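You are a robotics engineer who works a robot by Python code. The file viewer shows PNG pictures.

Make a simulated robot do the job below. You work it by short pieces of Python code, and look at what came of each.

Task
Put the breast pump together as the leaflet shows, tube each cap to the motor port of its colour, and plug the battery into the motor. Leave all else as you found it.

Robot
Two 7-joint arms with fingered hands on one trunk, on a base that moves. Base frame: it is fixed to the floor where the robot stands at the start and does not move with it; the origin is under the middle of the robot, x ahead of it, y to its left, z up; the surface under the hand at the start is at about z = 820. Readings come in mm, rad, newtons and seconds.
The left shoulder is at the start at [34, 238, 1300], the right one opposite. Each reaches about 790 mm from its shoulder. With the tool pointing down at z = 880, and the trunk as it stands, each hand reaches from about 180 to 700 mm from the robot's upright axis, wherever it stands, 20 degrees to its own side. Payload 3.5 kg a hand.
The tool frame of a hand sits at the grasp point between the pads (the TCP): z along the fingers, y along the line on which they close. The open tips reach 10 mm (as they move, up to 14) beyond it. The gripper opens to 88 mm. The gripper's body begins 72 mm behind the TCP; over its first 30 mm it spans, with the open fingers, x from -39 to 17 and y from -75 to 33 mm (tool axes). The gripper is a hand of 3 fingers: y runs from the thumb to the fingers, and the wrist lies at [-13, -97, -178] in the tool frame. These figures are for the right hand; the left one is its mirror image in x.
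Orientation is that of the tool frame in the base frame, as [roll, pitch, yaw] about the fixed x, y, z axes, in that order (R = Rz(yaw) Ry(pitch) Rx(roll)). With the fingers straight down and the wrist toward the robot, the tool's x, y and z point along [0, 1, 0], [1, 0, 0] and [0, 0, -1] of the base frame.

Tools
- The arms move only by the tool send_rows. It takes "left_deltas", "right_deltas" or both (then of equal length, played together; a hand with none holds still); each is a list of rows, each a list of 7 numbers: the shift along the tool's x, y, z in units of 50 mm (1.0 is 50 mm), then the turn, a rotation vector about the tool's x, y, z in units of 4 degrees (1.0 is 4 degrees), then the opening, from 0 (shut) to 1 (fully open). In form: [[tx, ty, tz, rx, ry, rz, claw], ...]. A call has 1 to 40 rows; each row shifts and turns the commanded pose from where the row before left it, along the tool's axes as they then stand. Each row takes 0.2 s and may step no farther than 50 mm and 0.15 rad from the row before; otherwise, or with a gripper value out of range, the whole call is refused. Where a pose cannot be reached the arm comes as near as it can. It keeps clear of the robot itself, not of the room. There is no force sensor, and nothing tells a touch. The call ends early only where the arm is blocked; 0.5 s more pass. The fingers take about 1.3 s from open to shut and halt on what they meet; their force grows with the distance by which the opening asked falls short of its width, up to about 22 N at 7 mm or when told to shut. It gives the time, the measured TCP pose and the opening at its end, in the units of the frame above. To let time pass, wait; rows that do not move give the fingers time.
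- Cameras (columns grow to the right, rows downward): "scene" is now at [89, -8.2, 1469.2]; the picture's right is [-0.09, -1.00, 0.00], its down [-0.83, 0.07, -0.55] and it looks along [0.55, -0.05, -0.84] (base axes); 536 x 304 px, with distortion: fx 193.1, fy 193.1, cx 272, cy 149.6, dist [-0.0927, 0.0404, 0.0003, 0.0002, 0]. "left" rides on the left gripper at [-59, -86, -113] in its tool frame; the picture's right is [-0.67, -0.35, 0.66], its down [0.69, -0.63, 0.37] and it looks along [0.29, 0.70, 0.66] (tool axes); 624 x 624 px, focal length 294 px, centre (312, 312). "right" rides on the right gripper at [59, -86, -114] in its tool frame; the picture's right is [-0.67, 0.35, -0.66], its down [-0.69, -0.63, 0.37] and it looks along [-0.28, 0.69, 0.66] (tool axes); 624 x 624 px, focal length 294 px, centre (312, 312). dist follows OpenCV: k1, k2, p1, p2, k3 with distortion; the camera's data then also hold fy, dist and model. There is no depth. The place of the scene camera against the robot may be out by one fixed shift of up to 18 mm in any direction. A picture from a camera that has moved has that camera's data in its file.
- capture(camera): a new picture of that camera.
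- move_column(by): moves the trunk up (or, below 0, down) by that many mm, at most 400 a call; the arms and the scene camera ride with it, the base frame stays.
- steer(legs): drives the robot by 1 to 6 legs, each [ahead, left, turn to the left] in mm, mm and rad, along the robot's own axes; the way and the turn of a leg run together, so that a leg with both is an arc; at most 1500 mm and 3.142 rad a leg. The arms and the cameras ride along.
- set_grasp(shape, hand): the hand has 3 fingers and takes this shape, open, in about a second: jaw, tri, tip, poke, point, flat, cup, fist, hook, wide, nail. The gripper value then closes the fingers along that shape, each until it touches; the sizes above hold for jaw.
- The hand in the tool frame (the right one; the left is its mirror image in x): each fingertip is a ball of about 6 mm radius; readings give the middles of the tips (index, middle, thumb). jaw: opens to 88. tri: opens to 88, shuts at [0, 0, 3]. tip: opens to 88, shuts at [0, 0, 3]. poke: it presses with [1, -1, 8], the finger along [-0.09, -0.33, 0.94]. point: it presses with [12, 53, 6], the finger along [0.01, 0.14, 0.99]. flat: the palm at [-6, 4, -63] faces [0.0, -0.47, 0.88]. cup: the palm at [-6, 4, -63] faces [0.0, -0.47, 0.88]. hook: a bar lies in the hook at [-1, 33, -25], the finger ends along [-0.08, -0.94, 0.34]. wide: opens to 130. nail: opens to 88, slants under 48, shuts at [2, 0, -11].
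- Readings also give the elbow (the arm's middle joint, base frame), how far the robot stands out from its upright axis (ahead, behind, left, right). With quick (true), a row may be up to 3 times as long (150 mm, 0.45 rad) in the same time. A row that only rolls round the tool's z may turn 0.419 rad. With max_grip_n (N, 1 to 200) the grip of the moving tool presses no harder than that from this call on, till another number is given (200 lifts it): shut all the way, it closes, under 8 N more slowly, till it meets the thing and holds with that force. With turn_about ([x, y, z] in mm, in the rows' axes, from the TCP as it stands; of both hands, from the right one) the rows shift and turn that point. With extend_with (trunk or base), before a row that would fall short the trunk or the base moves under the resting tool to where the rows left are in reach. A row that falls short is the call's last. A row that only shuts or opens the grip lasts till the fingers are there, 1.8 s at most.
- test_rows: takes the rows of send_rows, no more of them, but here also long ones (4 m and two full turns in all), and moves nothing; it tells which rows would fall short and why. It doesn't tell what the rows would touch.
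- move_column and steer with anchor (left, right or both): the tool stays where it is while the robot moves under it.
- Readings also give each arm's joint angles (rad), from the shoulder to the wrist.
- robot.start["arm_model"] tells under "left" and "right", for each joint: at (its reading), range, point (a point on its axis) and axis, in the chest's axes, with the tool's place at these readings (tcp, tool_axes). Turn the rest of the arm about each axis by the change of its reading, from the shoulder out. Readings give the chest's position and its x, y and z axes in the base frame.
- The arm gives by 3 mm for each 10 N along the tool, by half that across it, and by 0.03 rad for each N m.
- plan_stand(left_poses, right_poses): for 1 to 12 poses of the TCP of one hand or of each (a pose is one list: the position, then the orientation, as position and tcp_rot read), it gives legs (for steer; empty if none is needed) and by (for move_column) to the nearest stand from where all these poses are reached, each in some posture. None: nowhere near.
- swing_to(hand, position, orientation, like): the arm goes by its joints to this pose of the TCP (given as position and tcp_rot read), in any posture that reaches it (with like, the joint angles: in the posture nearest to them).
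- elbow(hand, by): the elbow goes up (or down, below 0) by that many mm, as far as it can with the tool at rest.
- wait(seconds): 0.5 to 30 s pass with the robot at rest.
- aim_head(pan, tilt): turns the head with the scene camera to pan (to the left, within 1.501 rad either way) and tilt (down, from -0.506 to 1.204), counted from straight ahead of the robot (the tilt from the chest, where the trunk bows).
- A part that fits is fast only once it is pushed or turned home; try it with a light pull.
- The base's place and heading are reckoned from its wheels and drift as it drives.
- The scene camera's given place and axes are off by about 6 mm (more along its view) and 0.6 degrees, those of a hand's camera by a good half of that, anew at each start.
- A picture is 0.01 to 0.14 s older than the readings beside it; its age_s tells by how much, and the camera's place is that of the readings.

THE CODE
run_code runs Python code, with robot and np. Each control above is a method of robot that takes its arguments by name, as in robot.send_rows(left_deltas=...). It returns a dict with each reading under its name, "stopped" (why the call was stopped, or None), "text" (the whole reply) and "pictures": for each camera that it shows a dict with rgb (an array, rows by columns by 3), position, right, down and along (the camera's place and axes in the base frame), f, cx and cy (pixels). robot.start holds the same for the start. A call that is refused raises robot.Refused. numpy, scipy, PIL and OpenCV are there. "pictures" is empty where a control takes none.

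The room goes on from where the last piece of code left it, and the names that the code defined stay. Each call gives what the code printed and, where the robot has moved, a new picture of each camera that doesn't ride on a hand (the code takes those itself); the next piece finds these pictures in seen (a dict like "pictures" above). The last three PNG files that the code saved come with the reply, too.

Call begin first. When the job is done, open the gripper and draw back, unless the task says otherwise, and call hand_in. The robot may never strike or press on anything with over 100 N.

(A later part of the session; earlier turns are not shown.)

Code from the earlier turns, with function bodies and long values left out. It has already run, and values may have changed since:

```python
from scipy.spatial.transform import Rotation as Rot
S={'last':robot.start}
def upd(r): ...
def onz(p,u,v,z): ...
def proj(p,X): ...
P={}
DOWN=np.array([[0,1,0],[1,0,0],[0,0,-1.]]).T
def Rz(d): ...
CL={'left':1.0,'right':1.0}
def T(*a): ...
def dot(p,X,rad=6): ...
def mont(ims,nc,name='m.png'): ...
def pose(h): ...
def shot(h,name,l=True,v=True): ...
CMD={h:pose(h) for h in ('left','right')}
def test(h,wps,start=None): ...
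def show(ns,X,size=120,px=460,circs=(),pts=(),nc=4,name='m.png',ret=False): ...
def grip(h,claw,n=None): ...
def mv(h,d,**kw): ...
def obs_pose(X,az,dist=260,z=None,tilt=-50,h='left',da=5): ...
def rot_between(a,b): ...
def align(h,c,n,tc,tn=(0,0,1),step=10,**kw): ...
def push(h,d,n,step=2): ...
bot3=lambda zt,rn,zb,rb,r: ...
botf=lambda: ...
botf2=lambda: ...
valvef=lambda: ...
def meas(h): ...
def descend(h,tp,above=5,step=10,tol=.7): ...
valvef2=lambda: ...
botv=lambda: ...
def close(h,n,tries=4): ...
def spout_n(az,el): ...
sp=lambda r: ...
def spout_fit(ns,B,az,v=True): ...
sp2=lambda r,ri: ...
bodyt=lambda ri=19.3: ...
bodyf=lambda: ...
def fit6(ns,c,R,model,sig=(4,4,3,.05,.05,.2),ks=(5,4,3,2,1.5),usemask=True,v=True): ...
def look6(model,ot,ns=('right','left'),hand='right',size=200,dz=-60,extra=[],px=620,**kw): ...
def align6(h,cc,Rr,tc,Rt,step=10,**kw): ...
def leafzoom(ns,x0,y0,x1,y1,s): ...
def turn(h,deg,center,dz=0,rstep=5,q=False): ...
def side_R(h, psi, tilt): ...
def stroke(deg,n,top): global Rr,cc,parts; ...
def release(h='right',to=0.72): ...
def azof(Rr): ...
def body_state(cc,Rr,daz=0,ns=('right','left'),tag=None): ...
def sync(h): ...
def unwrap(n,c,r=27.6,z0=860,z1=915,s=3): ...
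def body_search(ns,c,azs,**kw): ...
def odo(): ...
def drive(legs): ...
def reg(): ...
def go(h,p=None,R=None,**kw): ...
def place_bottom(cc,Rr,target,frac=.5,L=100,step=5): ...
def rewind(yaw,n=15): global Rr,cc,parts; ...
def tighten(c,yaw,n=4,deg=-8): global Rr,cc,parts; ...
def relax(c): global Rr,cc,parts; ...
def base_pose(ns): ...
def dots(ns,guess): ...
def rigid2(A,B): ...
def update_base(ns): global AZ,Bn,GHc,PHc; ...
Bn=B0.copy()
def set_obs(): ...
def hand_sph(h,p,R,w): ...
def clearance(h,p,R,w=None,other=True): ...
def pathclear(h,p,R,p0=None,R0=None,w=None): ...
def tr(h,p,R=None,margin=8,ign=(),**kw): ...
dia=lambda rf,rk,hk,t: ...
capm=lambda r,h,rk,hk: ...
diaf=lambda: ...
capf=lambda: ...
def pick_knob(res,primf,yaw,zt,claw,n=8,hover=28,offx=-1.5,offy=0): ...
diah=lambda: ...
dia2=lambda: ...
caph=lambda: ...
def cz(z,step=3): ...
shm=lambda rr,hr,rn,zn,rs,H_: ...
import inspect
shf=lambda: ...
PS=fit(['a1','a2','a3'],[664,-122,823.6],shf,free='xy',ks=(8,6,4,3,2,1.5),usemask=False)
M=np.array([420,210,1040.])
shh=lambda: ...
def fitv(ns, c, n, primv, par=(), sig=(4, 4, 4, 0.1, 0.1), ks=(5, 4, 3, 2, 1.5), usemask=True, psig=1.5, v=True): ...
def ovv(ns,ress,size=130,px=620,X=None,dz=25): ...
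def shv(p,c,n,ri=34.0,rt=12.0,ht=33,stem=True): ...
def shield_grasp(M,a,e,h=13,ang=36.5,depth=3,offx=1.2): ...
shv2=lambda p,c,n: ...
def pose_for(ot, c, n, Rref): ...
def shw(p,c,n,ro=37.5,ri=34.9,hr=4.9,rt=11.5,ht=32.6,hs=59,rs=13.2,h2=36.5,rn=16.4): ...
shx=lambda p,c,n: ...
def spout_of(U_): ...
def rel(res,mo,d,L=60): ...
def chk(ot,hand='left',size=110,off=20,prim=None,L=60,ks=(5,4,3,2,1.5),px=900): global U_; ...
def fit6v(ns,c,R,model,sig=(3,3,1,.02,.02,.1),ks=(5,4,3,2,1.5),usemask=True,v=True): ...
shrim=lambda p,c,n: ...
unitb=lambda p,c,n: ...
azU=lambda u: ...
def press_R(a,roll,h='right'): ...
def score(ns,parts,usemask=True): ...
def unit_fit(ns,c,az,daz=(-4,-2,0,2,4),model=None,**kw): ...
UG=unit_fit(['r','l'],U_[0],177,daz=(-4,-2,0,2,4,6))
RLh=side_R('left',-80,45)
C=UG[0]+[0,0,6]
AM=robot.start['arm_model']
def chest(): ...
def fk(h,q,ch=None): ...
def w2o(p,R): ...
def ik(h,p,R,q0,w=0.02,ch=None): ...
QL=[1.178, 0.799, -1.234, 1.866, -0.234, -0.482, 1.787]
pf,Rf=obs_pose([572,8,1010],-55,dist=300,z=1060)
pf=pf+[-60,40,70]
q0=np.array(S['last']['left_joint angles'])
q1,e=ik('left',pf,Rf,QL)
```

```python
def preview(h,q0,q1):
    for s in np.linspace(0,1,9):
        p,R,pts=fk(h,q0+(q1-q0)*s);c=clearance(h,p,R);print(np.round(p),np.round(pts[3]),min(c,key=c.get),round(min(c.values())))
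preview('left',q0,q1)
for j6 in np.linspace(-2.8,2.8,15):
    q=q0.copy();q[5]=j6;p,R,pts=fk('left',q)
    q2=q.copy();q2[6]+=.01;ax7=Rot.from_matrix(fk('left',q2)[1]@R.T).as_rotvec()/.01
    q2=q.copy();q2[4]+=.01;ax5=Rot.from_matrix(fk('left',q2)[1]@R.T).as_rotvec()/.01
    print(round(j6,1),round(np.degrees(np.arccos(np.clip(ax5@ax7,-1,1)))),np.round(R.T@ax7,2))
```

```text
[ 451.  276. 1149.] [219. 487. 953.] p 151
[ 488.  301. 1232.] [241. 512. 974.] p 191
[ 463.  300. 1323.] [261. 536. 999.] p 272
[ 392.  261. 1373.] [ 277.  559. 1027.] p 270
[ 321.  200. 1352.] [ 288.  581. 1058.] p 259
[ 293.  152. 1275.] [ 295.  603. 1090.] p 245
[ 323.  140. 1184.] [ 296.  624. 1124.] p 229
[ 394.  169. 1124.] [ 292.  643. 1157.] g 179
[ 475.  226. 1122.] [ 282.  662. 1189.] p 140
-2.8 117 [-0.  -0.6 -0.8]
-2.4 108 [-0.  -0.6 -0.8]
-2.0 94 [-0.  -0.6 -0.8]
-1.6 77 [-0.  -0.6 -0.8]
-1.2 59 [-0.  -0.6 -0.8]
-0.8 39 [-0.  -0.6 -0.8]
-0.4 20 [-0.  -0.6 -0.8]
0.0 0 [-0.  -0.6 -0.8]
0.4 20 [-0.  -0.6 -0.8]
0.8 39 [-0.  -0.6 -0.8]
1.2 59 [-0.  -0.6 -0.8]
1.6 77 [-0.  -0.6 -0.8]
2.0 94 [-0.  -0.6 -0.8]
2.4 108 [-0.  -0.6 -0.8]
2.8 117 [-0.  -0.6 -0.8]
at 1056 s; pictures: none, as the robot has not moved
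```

```python
def swing(h,p,R,like=None):
    po,Ro=w2o(p,R);kw={} if like is None else {'like':[float(x) for x in like]}
    r=upd(robot.swing_to(hand=h,position=[float(x) for x in po],orientation=[float(x) for x in Rot.from_matrix(Ro).as_euler('xyz')],**kw))
    print(r['stopped'],r[h+'_joint angles'],r[h+'_elbow'],np.round(pose(h)[0]-p,1))
    CMD[h]=(np.array(p,float),R) if np.linalg.norm(pose(h)[0]-p)<6 else pose(h)
    return r
def ok(h,wps):
    r=test(h,wps);return 'every row is in reach' in r['text']
try:
    swing('left',pf,Rf,q1)
except robot.Refused as e: print('refused',e)
for psi,tl in ((-95,35),(-95,50),(-95,65),(-80,50),(-110,50),(-110,65)):
    Rq=side_R('left',psi,tl);pq=C-Rq[:,2]*3
    print(psi,tl,end=' ');test('left',[(pq-Rq[:,2]*60,Rq),(pq,Rq),(pq+[8,0,-8],Rq)])
```

```text
None [1.269, 1.056, -1.213, 2.218, 0.037, -0.634, 1.761] [277.9, 663.6, 1185.5] [-1.3  1.6  0.3]
-95 35 5 rows: every row is in reach
-95 50 5 rows: every row is in reach
-95 65 5 rows: every row is in reach
-80 50 5 rows: every row is in reach
-110 50 5 rows: every row is in reach
-110 65 4 rows: every row is in reach
at 1060 s; pictures: scene
```

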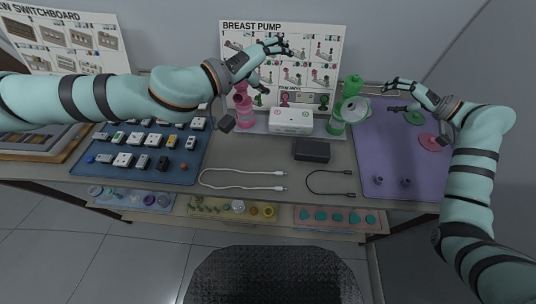

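```python
RH=side_R('left',-100,55)
def hold_tcp(U,R,dz=6): return U[0]+U[1][:,2]*dz-R@np.array([1.5,0,3])
pH=hold_tcp(UG,RH)
tr('left',pH-RH[:,2]*90,RH,claw=0.74,q=True)
go('left',pH-RH[:,2]*28,RH,step=20)
shot('right','r');shot('left','l')
print(P['l']['best'][0]-CMD['left'][0])
UG=unit_fit(['r','l'],UG[0],azU(UG),daz=(0,))
mont(ovv(['r','l'],UG[2],px=900,size=200,X=UG[0]+[-25,0,10]),2)
```

```text
left [ 574.9   23.2 1051.4] err [ 0.4  0.  -0.1] [ 0.1  0.1 -0.3] w 62.9 elb [350.7, 402.4, 1234.9] t 1063.5
loc 46 dt [ 0.83 -0.9   0.26] dr [ 0.09  0.03 -0.01] rms 0.045
loc 10 dt [ 0.56 -0.58 -0.21] dr [ 0.02 -0.03 -0.08] rms 0.024
[ 0.77  0.36 -0.69]
unit c [ 571.6    6.6 1019. ] z [-0. -0.  1.] az 175.3 scores [0.51] shield [ 491.8   13.2 1000. ]
at 1063 s; pictures: scene, m.png
```

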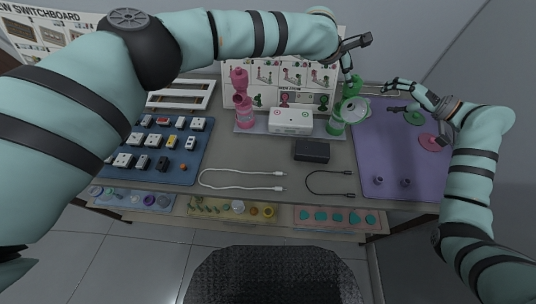

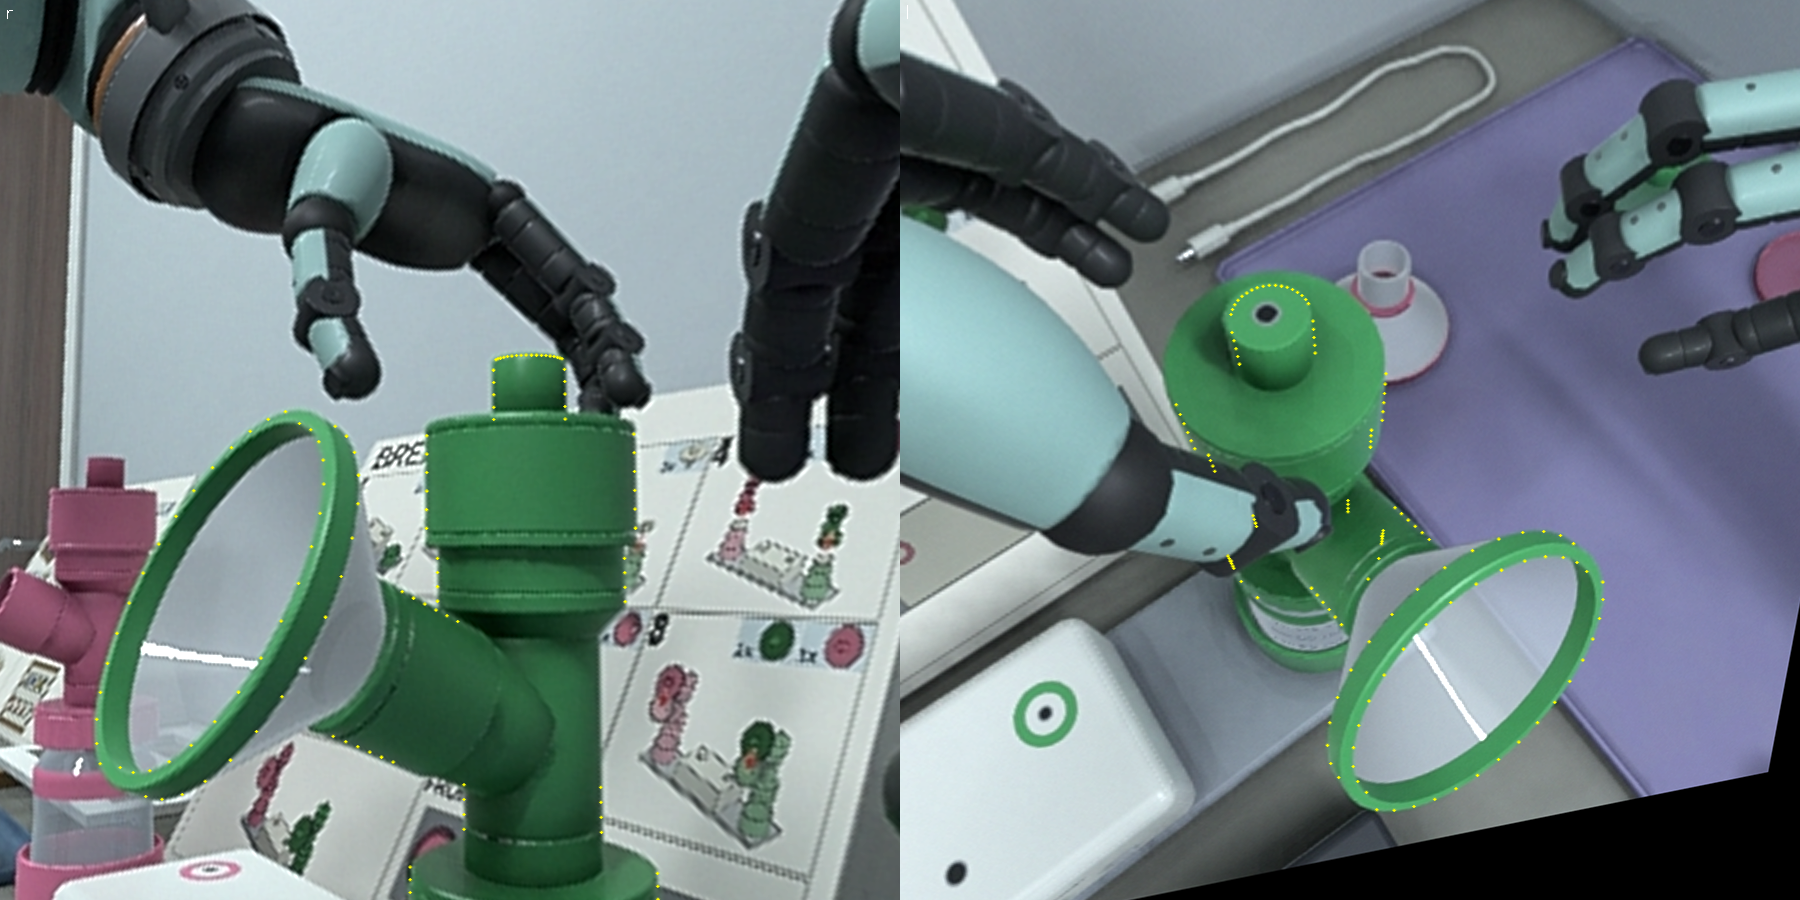

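```python
pH=hold_tcp(UG,RH)
go('left',pH+[-.5,0,.3],RH,step=8)
shot('right','r0');print(meas('left')-pH)
close('left',18)
shot('right','r');shot('left','l',l=False)
U2=unit_fit(['r','l'],UG[0],azU(UG),daz=(0,))
mont(ovv(['r0','r','l'],UG[2],px=620,size=180,X=UG[0]+[-25,0,0]),3)
```

```text
left [ 570.6    6.5 1027.5] err [-0.5 -0.5 -1.1] [ 0.2 -0.  -0.2] w 62.9 elb [348.1, 385.4, 1219.1] t 1064.8
loc 43 dt [ 0.82 -0.9   0.28] dr [ 0.08  0.03 -0.02] rms 0.046
[-0.38 -0.37  0.01]
grip left 40.6 [[-4.6, 27.2, 3.0], [10.8, 27.6, 2.9], [0.7, -27.6, 3.3]] None
closed left 40.6 [[-4.6, 27.2, 3.0], [8.4, 28.1, 3.8], [0.7, -27.6, 3.3]]
loc 48 dt [ 0.83 -0.88  0.34] dr [ 0.08  0.03 -0.01] rms 0.042
unit c [ 572.3    8.  1019.6] z [0.01 0.01 1.  ] az 175.6 scores [0.27] shield [ 492.4   13.8 1001.2]
at 1068 s; pictures: scene, m.png
```

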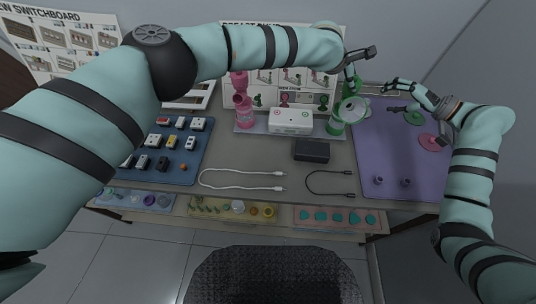

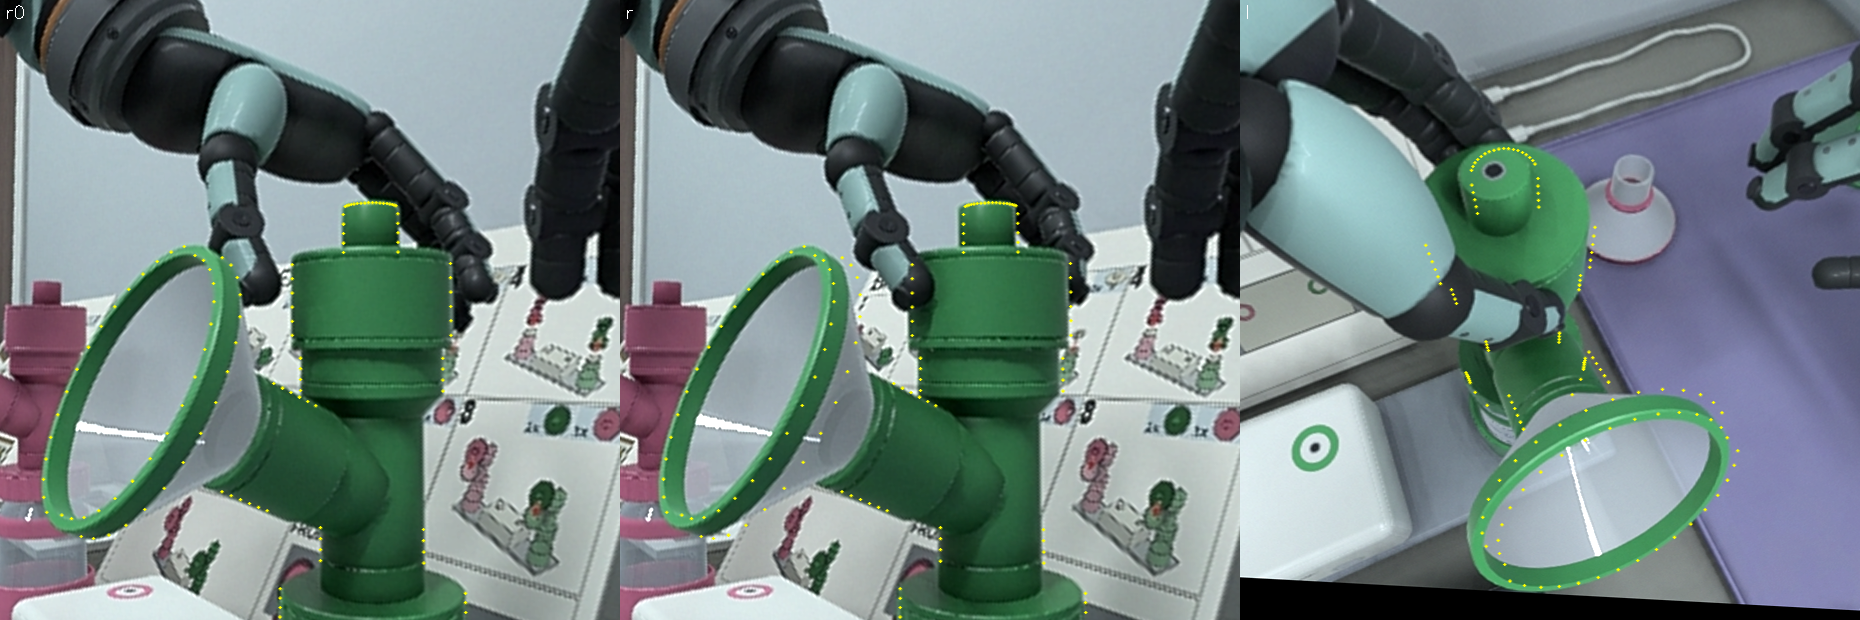

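```python
U2=unit_fit(['r','l'],UG[0]+[0,1.5,0],171,daz=(-4,-2,0,2))
res=fitv(['r','l'],U2[2][2][0],U2[2][2][1],shrim,ks=(3,2,1.5));rel(res,*spout_of(U2))
mont(ovv(['r','l'],U2[2],px=900,size=150,X=UG[0]+[-35,0,-10]),2)
```

```text
unit c [ 571.7    8.3 1019.1] z [0.   0.01 1.  ] az 173.7 scores [0.31 0.31 0.39 0.43] shield [ 492.1   16.9 1000.2]
fitv c [ 492.1   16.9 1000. ] n [ 0.9  -0.1  -0.43] par [] med 0.27 127
tip: depth 23.7 left -0.0 up -0.3 | axis left -0.1 up -0.1 deg
at 1068 s; pictures: m.png
```

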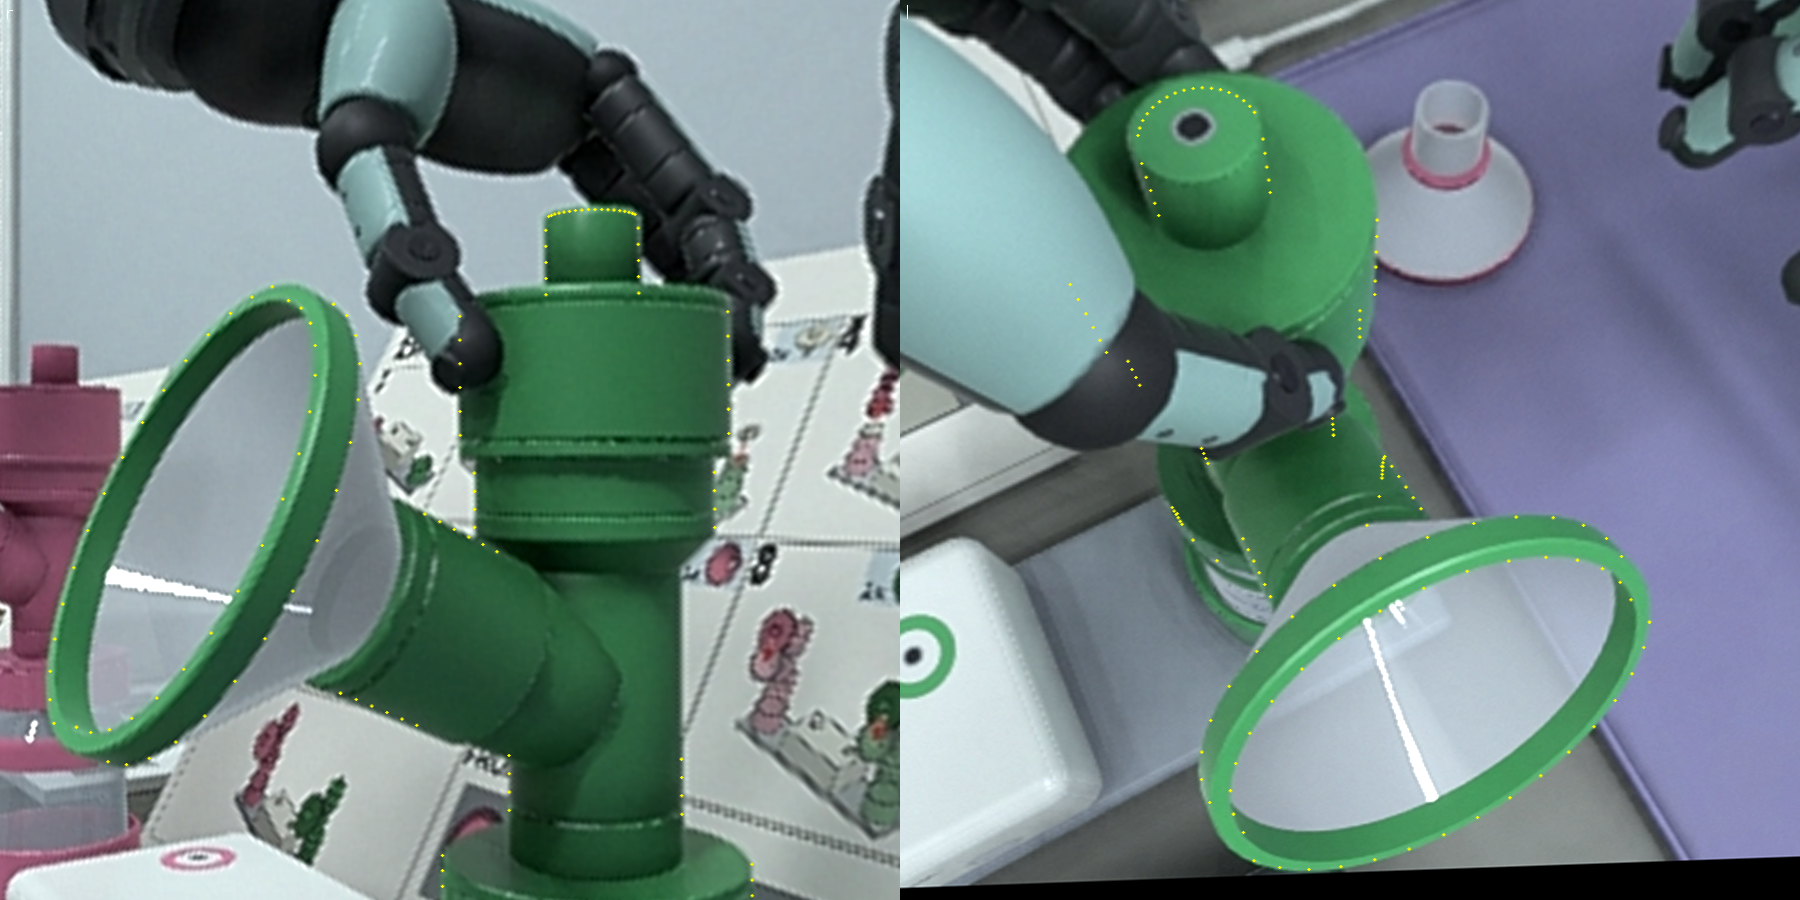

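```python
def go2(dl,dr,step=2,hold=0,**kw):
    pl,Rl=CMD['left'];pr,Rr=CMD['right'];dl=np.array(dl,float);dr=np.array(dr,float)
    n=max(1,int(np.ceil(max(np.linalg.norm(dl),np.linalg.norm(dr))/step-1e-6)))
    L=[list(map(float,Rl.T@dl/n/50))+[0,0,0,CL['left']]]*n+[[0,0,0,0,0,0,CL['left']]]*hold
    Rr_=[list(map(float,Rr.T@dr/n/50))+[0,0,0,CL['right']]]*n+[[0,0,0,0,0,0,CL['right']]]*hold
    r=upd(robot.send_rows(left_deltas=L,right_deltas=Rr_,**kw))
    CMD['left']=(pl+dl,Rl);CMD['right']=(pr+dr,Rr)
    if r['stopped']:
        print('!!STOP',r['stopped']);CMD['left']=pose('left');CMD['right']=pose('right');raise RuntimeError('stopped')
    return r
Ms,a_=U2[2][2][0],U2[2][2][1]
Rp_=press_R(a_,-60);pp0=Ms-Rp_@np.array([-2,1.0,0])
wps=[(np.array([450,-90,1010.]),CMD['right'][1]),(pp0-a_*45,Rp_),(pp0+a_*40,Rp_)]
if ok('right',wps):
    print(pathclear('right',*wps[0]),clearance('right',pp0+a_*30,Rp_,w=0))
    tr('right',*wps[0],claw=0,q=True,ign=('g',))
    tr('right',*wps[1],claw=0)
    go('right',pp0+a_*14,step=15)
    shot('right','r');shot('left','l',l=False);print(S['last']['right_fingertips'],S['last']['right_joint angles'])
    U3=unit_fit(['r','l'],U2[0],azU(U2),daz=(-2,0,2))
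    t,R=P['r']['best'];print('shield in tool',R.T@(U3[2][2][0]-t),R.T@U3[2][2][1])
    mont(ovv(['r','l'],U3[2],px=900,size=170,X=Ms),2)
```

```text
5 rows: every row is in reach
{'g': 40, 'p': 371, 'table': 149, 'wall': 108, 'leaf': 99, 'back': 276, 'other': 69} {'g': np.float64(-22.623978615578167), 'p': np.float64(211.53814812788002), 'table': np.float64(107.98644338075519), 'wall': np.float64(408.0696082178803), 'leaf': np.float64(185.80122992056914), 'back': np.float64(313.03780039801643), 'other': np.float64(21.619633985847734)}
right [ 453.    25.9 1019.1] err [ 1.   2.2 -0.3] [ 0.1 -0.3  0.3] w 0.0 elb [2.3, 25.2, 899.0] t 1075.2
right [506.4  18.8 994.3] err [ 1.4  1.2 -0.1] [-0.  -0.4  0.4] w 0.0 elb [61.7, -33.3, 895.9] t 1076.5
loc 48 dt [-1.07 -0.14  0.97] dr [ 0.14 -0.09 -0.03] rms 0.032
[[4.5, -2.2, 2.3], [-9.0, 2.9, 4.5], [-1.5, 1.2, 0.6]] [0.075, 0.105, -0.36, 2.053, -1.011, -0.998, 1.866]
unit c [ 570.6    8.6 1019.2] z [0.01 0.   1.  ] az 173.7 scores [0.17 0.21 0.19] shield [ 491.    17.3 1000.6]
shield in tool [ -3.19   1.06 -16.08] [-0.01 -0.01  1.  ]
at 1077 s; pictures: scene, m.png
```

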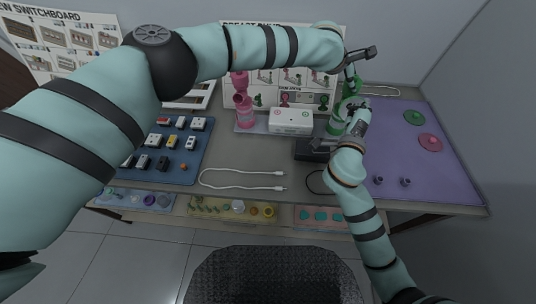

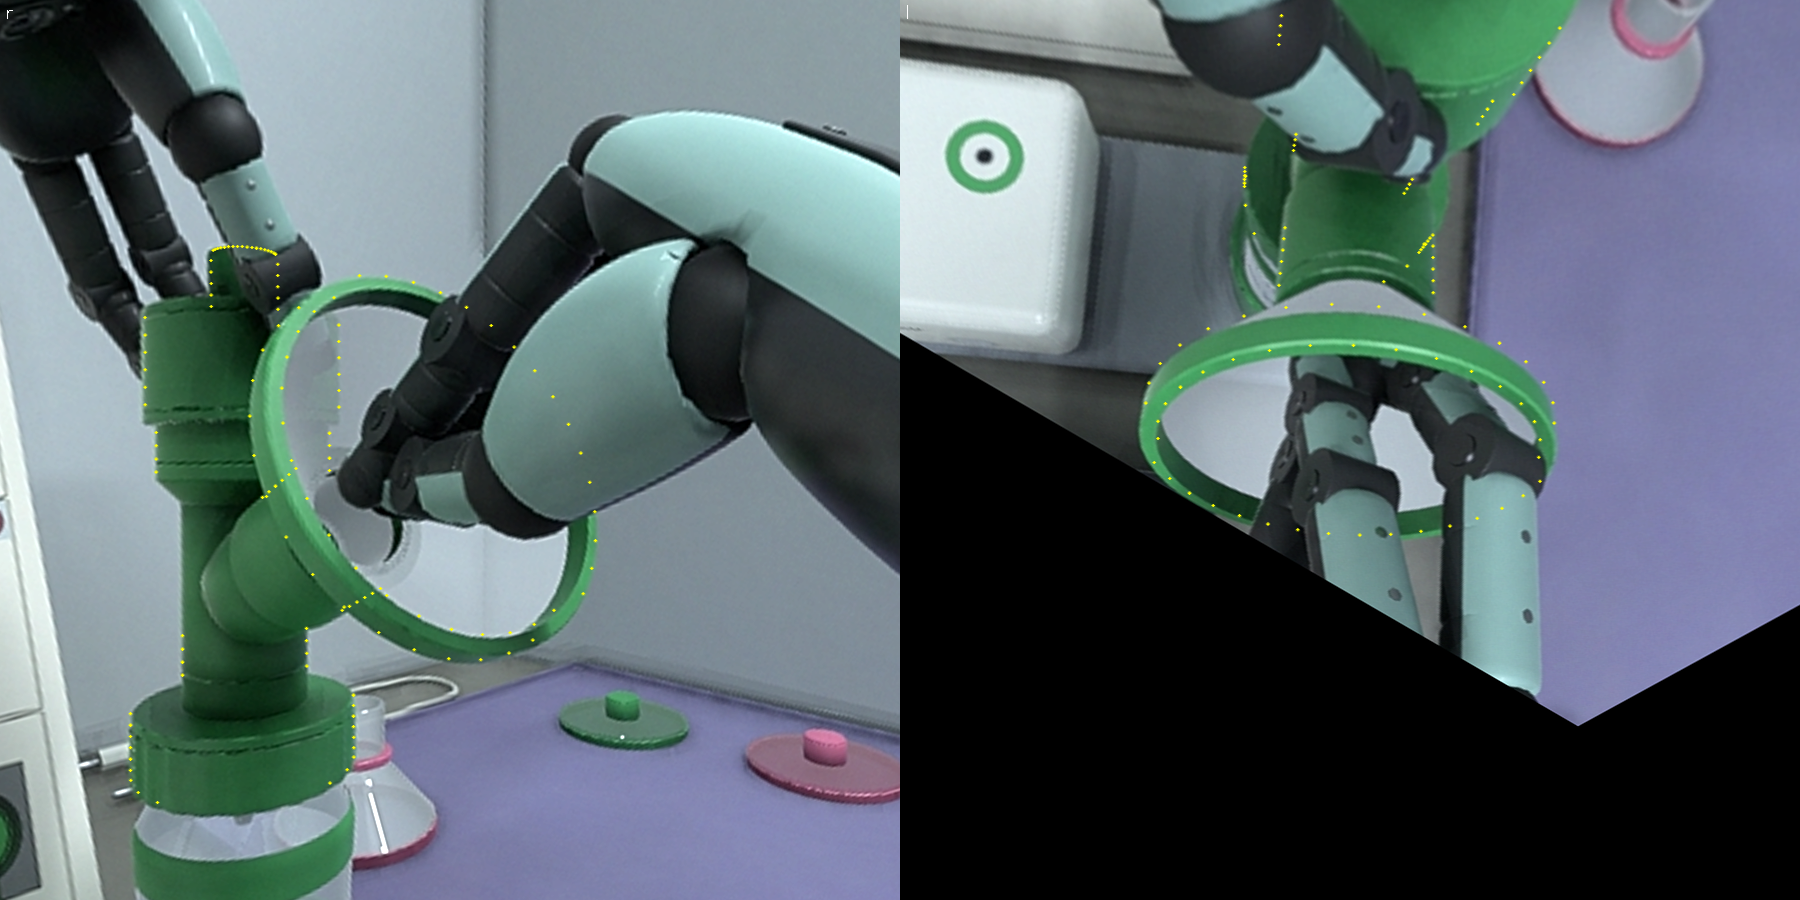

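```python
grip('right',0.12)
mv('right',Rp_@np.array([-1,0,0.]),q=True)
def lags():
    return meas('left')-CMD['left'][0],meas('right')-CMD['right'][0]
l0,r0=lags();m0=meas('right');print(np.round(l0,1),np.round(r0,1))
ah=spout_n(azU(U3)-180,0)
go2([0,0,-2.5],a_*1.5)
for i in range(4):
    go2(-ah*0.5*(i>0),a_*2);l,r=lags();print('adv',round(float((meas('right')-m0)@a_),1),'lagR',round(float(-(r-r0)@a_),1),np.round(r-r0,1),'L',np.round(l-l0,1),S['last']['left_width'],S['last']['right_fingertips'])
shot('right','r2');shot('left','l2',l=False)
U4=unit_fit(['r2'],U3[0],azU(U3),daz=(0,))
mont(ovv(['r2','l2'],U3[2],px=900,size=260,X=Ms+[40,0,-50]),2)
```

```text
grip right 10.9 [[4.8, 11.0, 2.4], [-8.3, 11.0, 3.5], [0.4, -11.2, 2.0]] None
[-1.   1.3 -0.6] [ 1.6  1.6 -0.3]
adv 0.2 lagR 3.3 [-2.5  0.5  2.2] L [ 0.7 -2.   2.9] 39.9 [[4.8, 11.0, 2.4], [-8.6, 11.3, 3.3], [-0.4, -10.0, 1.8]]
adv 2.2 lagR 3.3 [-2.5 -0.1  2.3] L [ 1.3 -2.   2.8] 39.9 [[4.8, 11.0, 2.4], [-8.6, 11.3, 3.3], [-0.2, -10.6, 1.9]]
adv 2.6 lagR 4.9 [-3.9  0.8  3.1] L [ 1.8 -2.1  2.7] 39.9 [[4.8, 11.0, 2.4], [-8.8, 10.4, 3.1], [-0.2, -10.6, 1.9]]
adv 2.5 lagR 7.0 [-5.9  1.1  3.8] L [ 0.9 -0.   2.2] 40.2 [[4.8, 11.0, 2.4], [-8.8, 10.4, 3.1], [0.2, -9.4, 2.0]]
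loc 48 dt [-0.48 -0.56 -0.03] dr [ 0.13 -0.06 -0.04] rms 0.035
unit c [ 571.6   10.  1018.7] z [0.01 0.   1.  ] az 175.6 scores [0.31] shield [ 491.8   16.1 1000.2]
at 1083 s; pictures: scene, m.png
```

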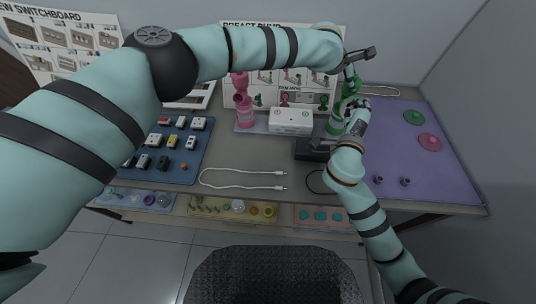

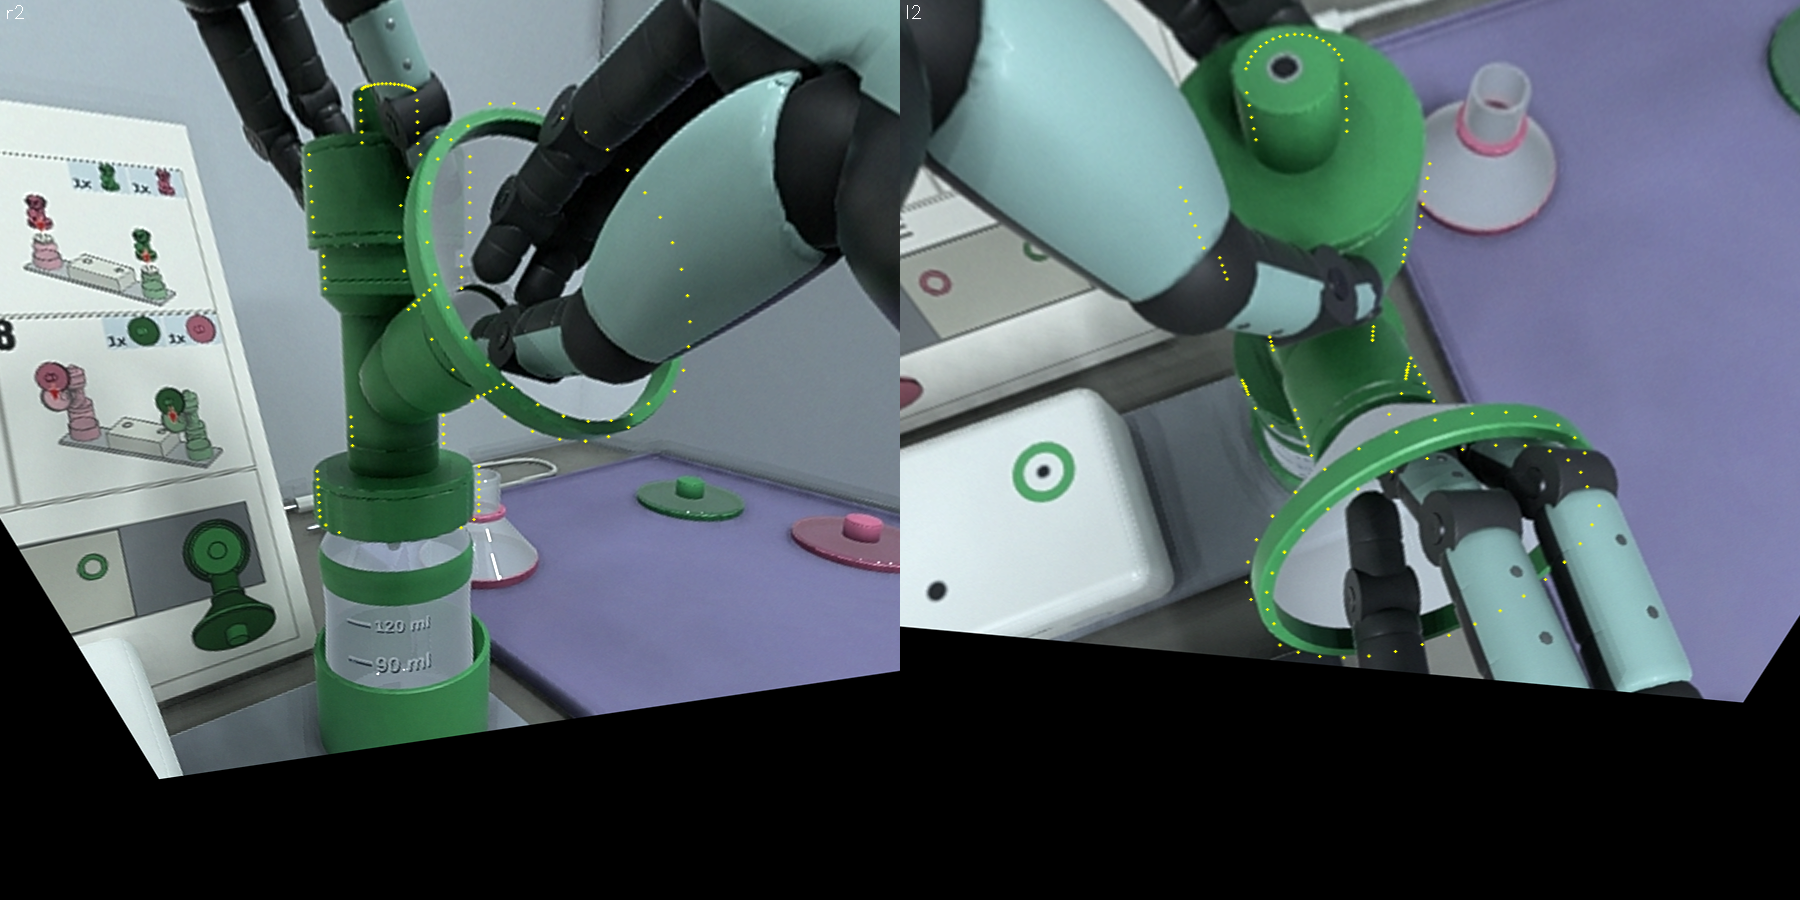

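```python
for i in range(2):
    go2(-ah*0.6,a_*1.6,hold=2*i);l,r=lags();print('adv',round(float((meas('right')-m0)@a_),1),'lagR',round(float(-(r-r0)@a_),1),np.round(r-r0,1),'L',np.round(l-l0,1),S['last']['left_width'],S['last']['right_fingertips'])
shot('left','l3',l=False)
go2(ah*2.7+[0,0,1.0],-a_*12,step=3)
mv('right',-a_*35,step=12)
shot('right','r');shot('left','l',l=False)
U4=unit_fit(['r','l'],U3[0],azU(U3),daz=(-2,0,2))
mont(ovv(['r','l','l3'],U4[2],px=620,size=260,X=Ms+[40,0,-50]),3)
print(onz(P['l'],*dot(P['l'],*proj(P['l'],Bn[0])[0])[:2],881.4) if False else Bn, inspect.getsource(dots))
```

```text
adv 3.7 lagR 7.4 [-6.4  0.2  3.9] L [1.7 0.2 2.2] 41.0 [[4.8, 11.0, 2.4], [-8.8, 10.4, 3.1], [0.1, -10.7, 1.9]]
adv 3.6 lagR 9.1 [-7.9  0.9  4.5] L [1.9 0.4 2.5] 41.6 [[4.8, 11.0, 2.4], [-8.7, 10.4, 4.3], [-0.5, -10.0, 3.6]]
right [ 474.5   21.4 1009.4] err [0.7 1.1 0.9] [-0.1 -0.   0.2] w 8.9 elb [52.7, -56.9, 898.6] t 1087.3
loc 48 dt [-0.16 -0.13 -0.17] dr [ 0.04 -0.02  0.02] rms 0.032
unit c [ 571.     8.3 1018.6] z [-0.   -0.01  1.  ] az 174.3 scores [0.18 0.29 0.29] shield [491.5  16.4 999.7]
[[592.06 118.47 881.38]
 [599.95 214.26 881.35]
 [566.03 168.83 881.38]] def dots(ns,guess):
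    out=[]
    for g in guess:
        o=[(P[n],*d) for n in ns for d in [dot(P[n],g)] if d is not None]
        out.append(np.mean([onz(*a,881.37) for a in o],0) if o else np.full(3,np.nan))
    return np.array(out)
at 1087 s; pictures: scene, m.png
```

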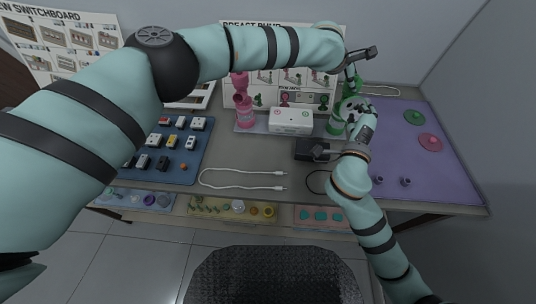

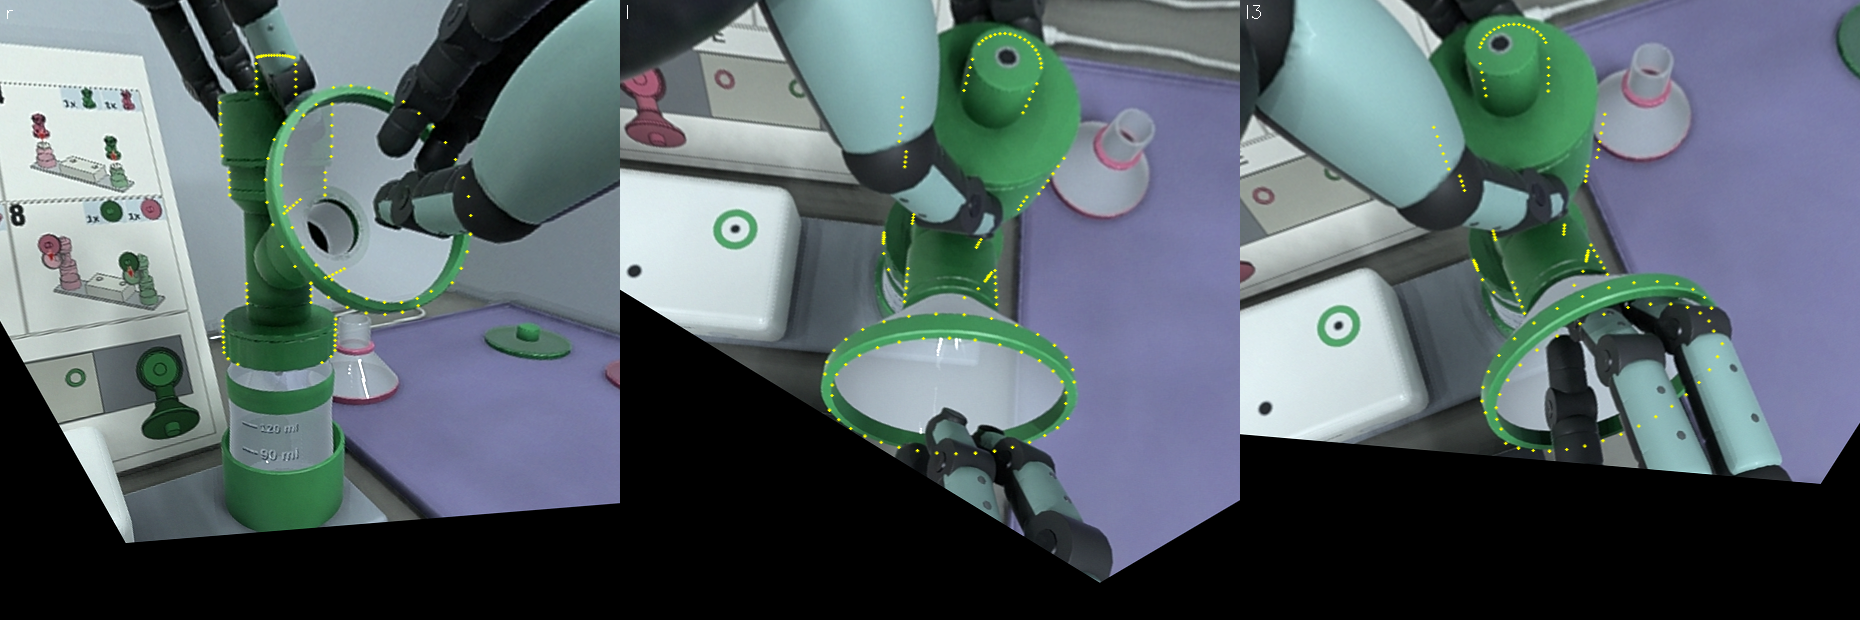

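```python
def rim_pull(U,roll=-40,n=9,dist=4,h=1.0):
    Ms,a_=U[2][2][0],U[2][2][1];Rq=press_R(a_,roll);pq=Ms-Rq@np.array([-1.5,0,0])
    off=meas('right')-CMD['right'][0]
    go('right',pq-a_*25-off,Rq,claw=1.0,q=True);grip('right',1.0)
    e=meas('right')-(pq-a_*25);go('right',CMD['right'][0]-e+a_*(25+h),step=8,q=True)
    shot('left','l0',l=False);close('right',n)
    l0,r0=lags();shot('left','l1',l=False);m0=meas('right')
    for i in range(2):
        go2([0,0,0],-a_*dist/2);l,r=lags();print('moved',round(float((meas('right')-m0)@a_),1),'lag',round(float((r-r0)@a_),1),'L',np.round(l-l0,1),S['last']['right_width'])
    shot('left','l2',l=False);shot('right','r2',l=False)
    go2([0,0,0],a_*dist)
    grip('right',1.0)
    mv('right',-a_*35,step=12,q=True)
    mont(show(['l0','l1','l2'],Ms+a_*30,size=120,px=620,ret=True),3)
rim_pull(U4)
```

```text
grip right 82.5 [[4.7, 48.6, 2.9], [-10.2, 50.2, 3.7], [-0.2, -50.1, 0.8]] None
grip right 73.0 [[4.4, 41.8, 3.9], [-9.0, 42.8, 2.5], [-0.4, -41.7, 3.5]] None
closed right 73.0 [[4.4, 41.8, 3.9], [-9.0, 42.8, 2.5], [-0.4, -41.7, 3.5]]
moved -1.9 lag 0.1 L [-0.1 -0.2 -0. ] 73.0
moved -2.7 lag 1.3 L [-0.3  0.3  0.7] 73.0
grip right 86.4 [[5.0, 49.4, 2.3], [-9.9, 49.1, 3.7], [0.3, -50.2, 0.9]] None
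at 1098 s; pictures: scene, m.png
```

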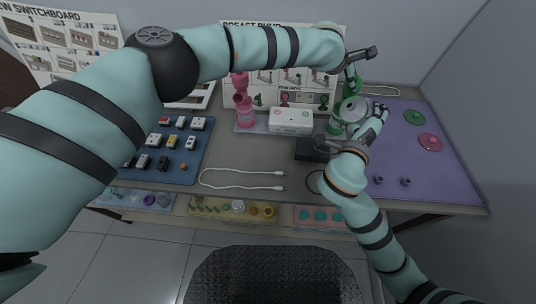

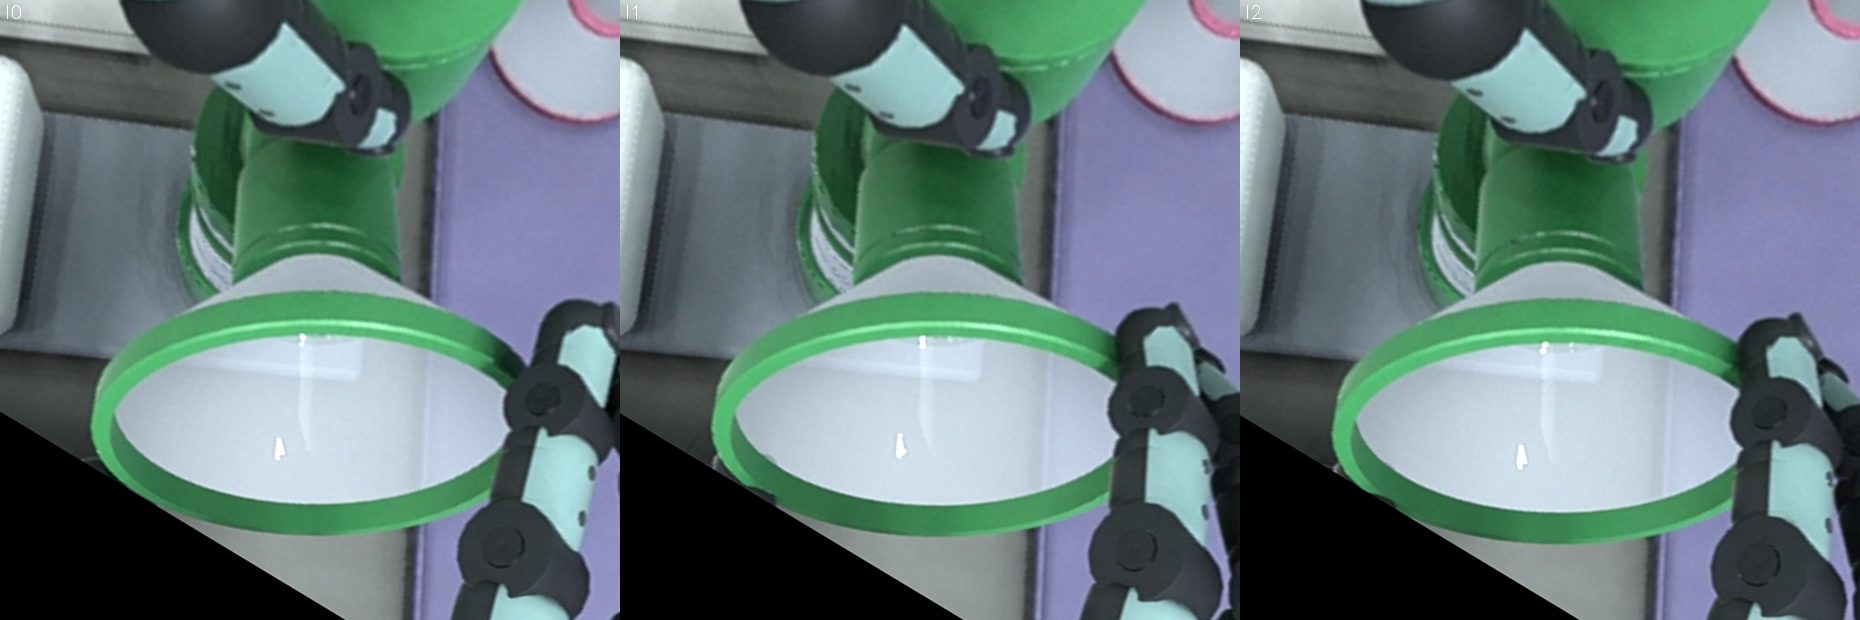

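```python
mv('left',[0,0,1.5],q=True)
grip('left',0.6);grip('left',0.74)
mv('left',-RH[:,2]*30,step=8,q=True);mv('left',-RH[:,2]*50,step=20,q=True)
shot('right','r');shot('left','l')
UG=unit_fit(['r','l'],U4[0],azU(U4),daz=(-3,0,3))
mont(ovv(['r','l'],UG[2],px=700,size=260,X=Ms+[40,0,-40]),2)
pL,RL=shield_grasp(M,[0,-1,0],[0,0,1])
ok('left',[(np.array([500,200,1130.]),side_R('left',-80,50)),(pL+[0,90,25],RL)])
for yaw in (0,10,25):
    ok('right',[(np.array([440,-80,1020.]),CMD['right'][1]),(np.array([560,-130,1020.]),Rz(yaw)@DOWN),(PS[0]+[0,0,120],Rz(yaw)@DOWN),(PS[0]+[0,0,48],Rz(yaw)@DOWN)])
    print(yaw,clearance('right',PS[0]+[0,0,48],Rz(yaw)@DOWN,w=55),clearance('right',PS[0]+[0,0,120],Rz(yaw)@DOWN,w=55))
```

```text
grip left 52.9 [[-5.2, 32.1, 2.9], [8.8, 33.4, 3.5], [-0.3, -33.2, 1.3]] None
grip left 65.1 [[-5.4, 38.4, 2.8], [9.0, 38.6, 4.0], [0.3, -38.8, 3.4]] None
loc 39 dt [-0.34  0.04 -0.69] dr [0.02 0.02 0.01] rms 0.037
loc 12 dt [-0.13  0.21  0.22] dr [ 0.03 -0.01  0.03] rms 0.024
unit c [ 570.2    8.2 1019.2] z [-0.  0.  1.] az 175.0 scores [0.29 0.41 0.41] shield [ 490.5   15.1 1000. ]
6 rows: every row is in reach
6 rows: every row is in reach
0 {'g': np.float64(22.984689047935177), 'p': np.float64(341.06381278012054), 'table': np.float64(40.60000251546853), 'wall': np.float64(236.83472980395743), 'leaf': 99, 'back': np.float64(115.60415840037308), 'other': np.float64(122.28326381757884)} {'g': np.float64(29.461427903316135), 'p': np.float64(342.31084606980204), 'table': np.float64(112.60000251546853), 'wall': np.float64(236.83472980395743), 'leaf': 99, 'back': np.float64(115.60415840037308), 'other': np.float64(82.82420359040037)}
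6 rows: every row is in reach
10 {'g': np.float64(37.74740463644655), 'p': np.float64(357.2940922220813), 'table': np.float64(40.60000251546853), 'wall': np.float64(220.39356486581823), 'leaf': 99, 'back': np.float64(116.23575001594168), 'other': np.float64(135.34463577563218)} {'g': np.float64(43.19280027452655), 'p': np.float64(358.49145952506103), 'table': np.float64(112.60000251546853), 'wall': np.float64(220.39356486581823), 'leaf': 99, 'back': np.float64(116.23575001594168), 'other': np.float64(99.85408358804847)}
7 rows: every row is in reach
25 {'g': np.float64(63.72367854816798), 'p': np.float64(383.6374685573445), 'table': np.float64(40.60000251546853), 'wall': np.float64(197.86077719693722), 'leaf': 99, 'back': np.float64(119.31189606812359), 'other': np.float64(156.71910862246813)} {'g': np.float64(67.96592630646784), 'p': np.float64(384.9152036060669), 'table': np.float64(112.60000251546853), 'wall': np.float64(197.86077719693722), 'leaf': 99, 'back': np.float64(119.31189606812359), 'other': np.float64(126.10178428855255)}
at 1104 s; pictures: scene, m.png
```

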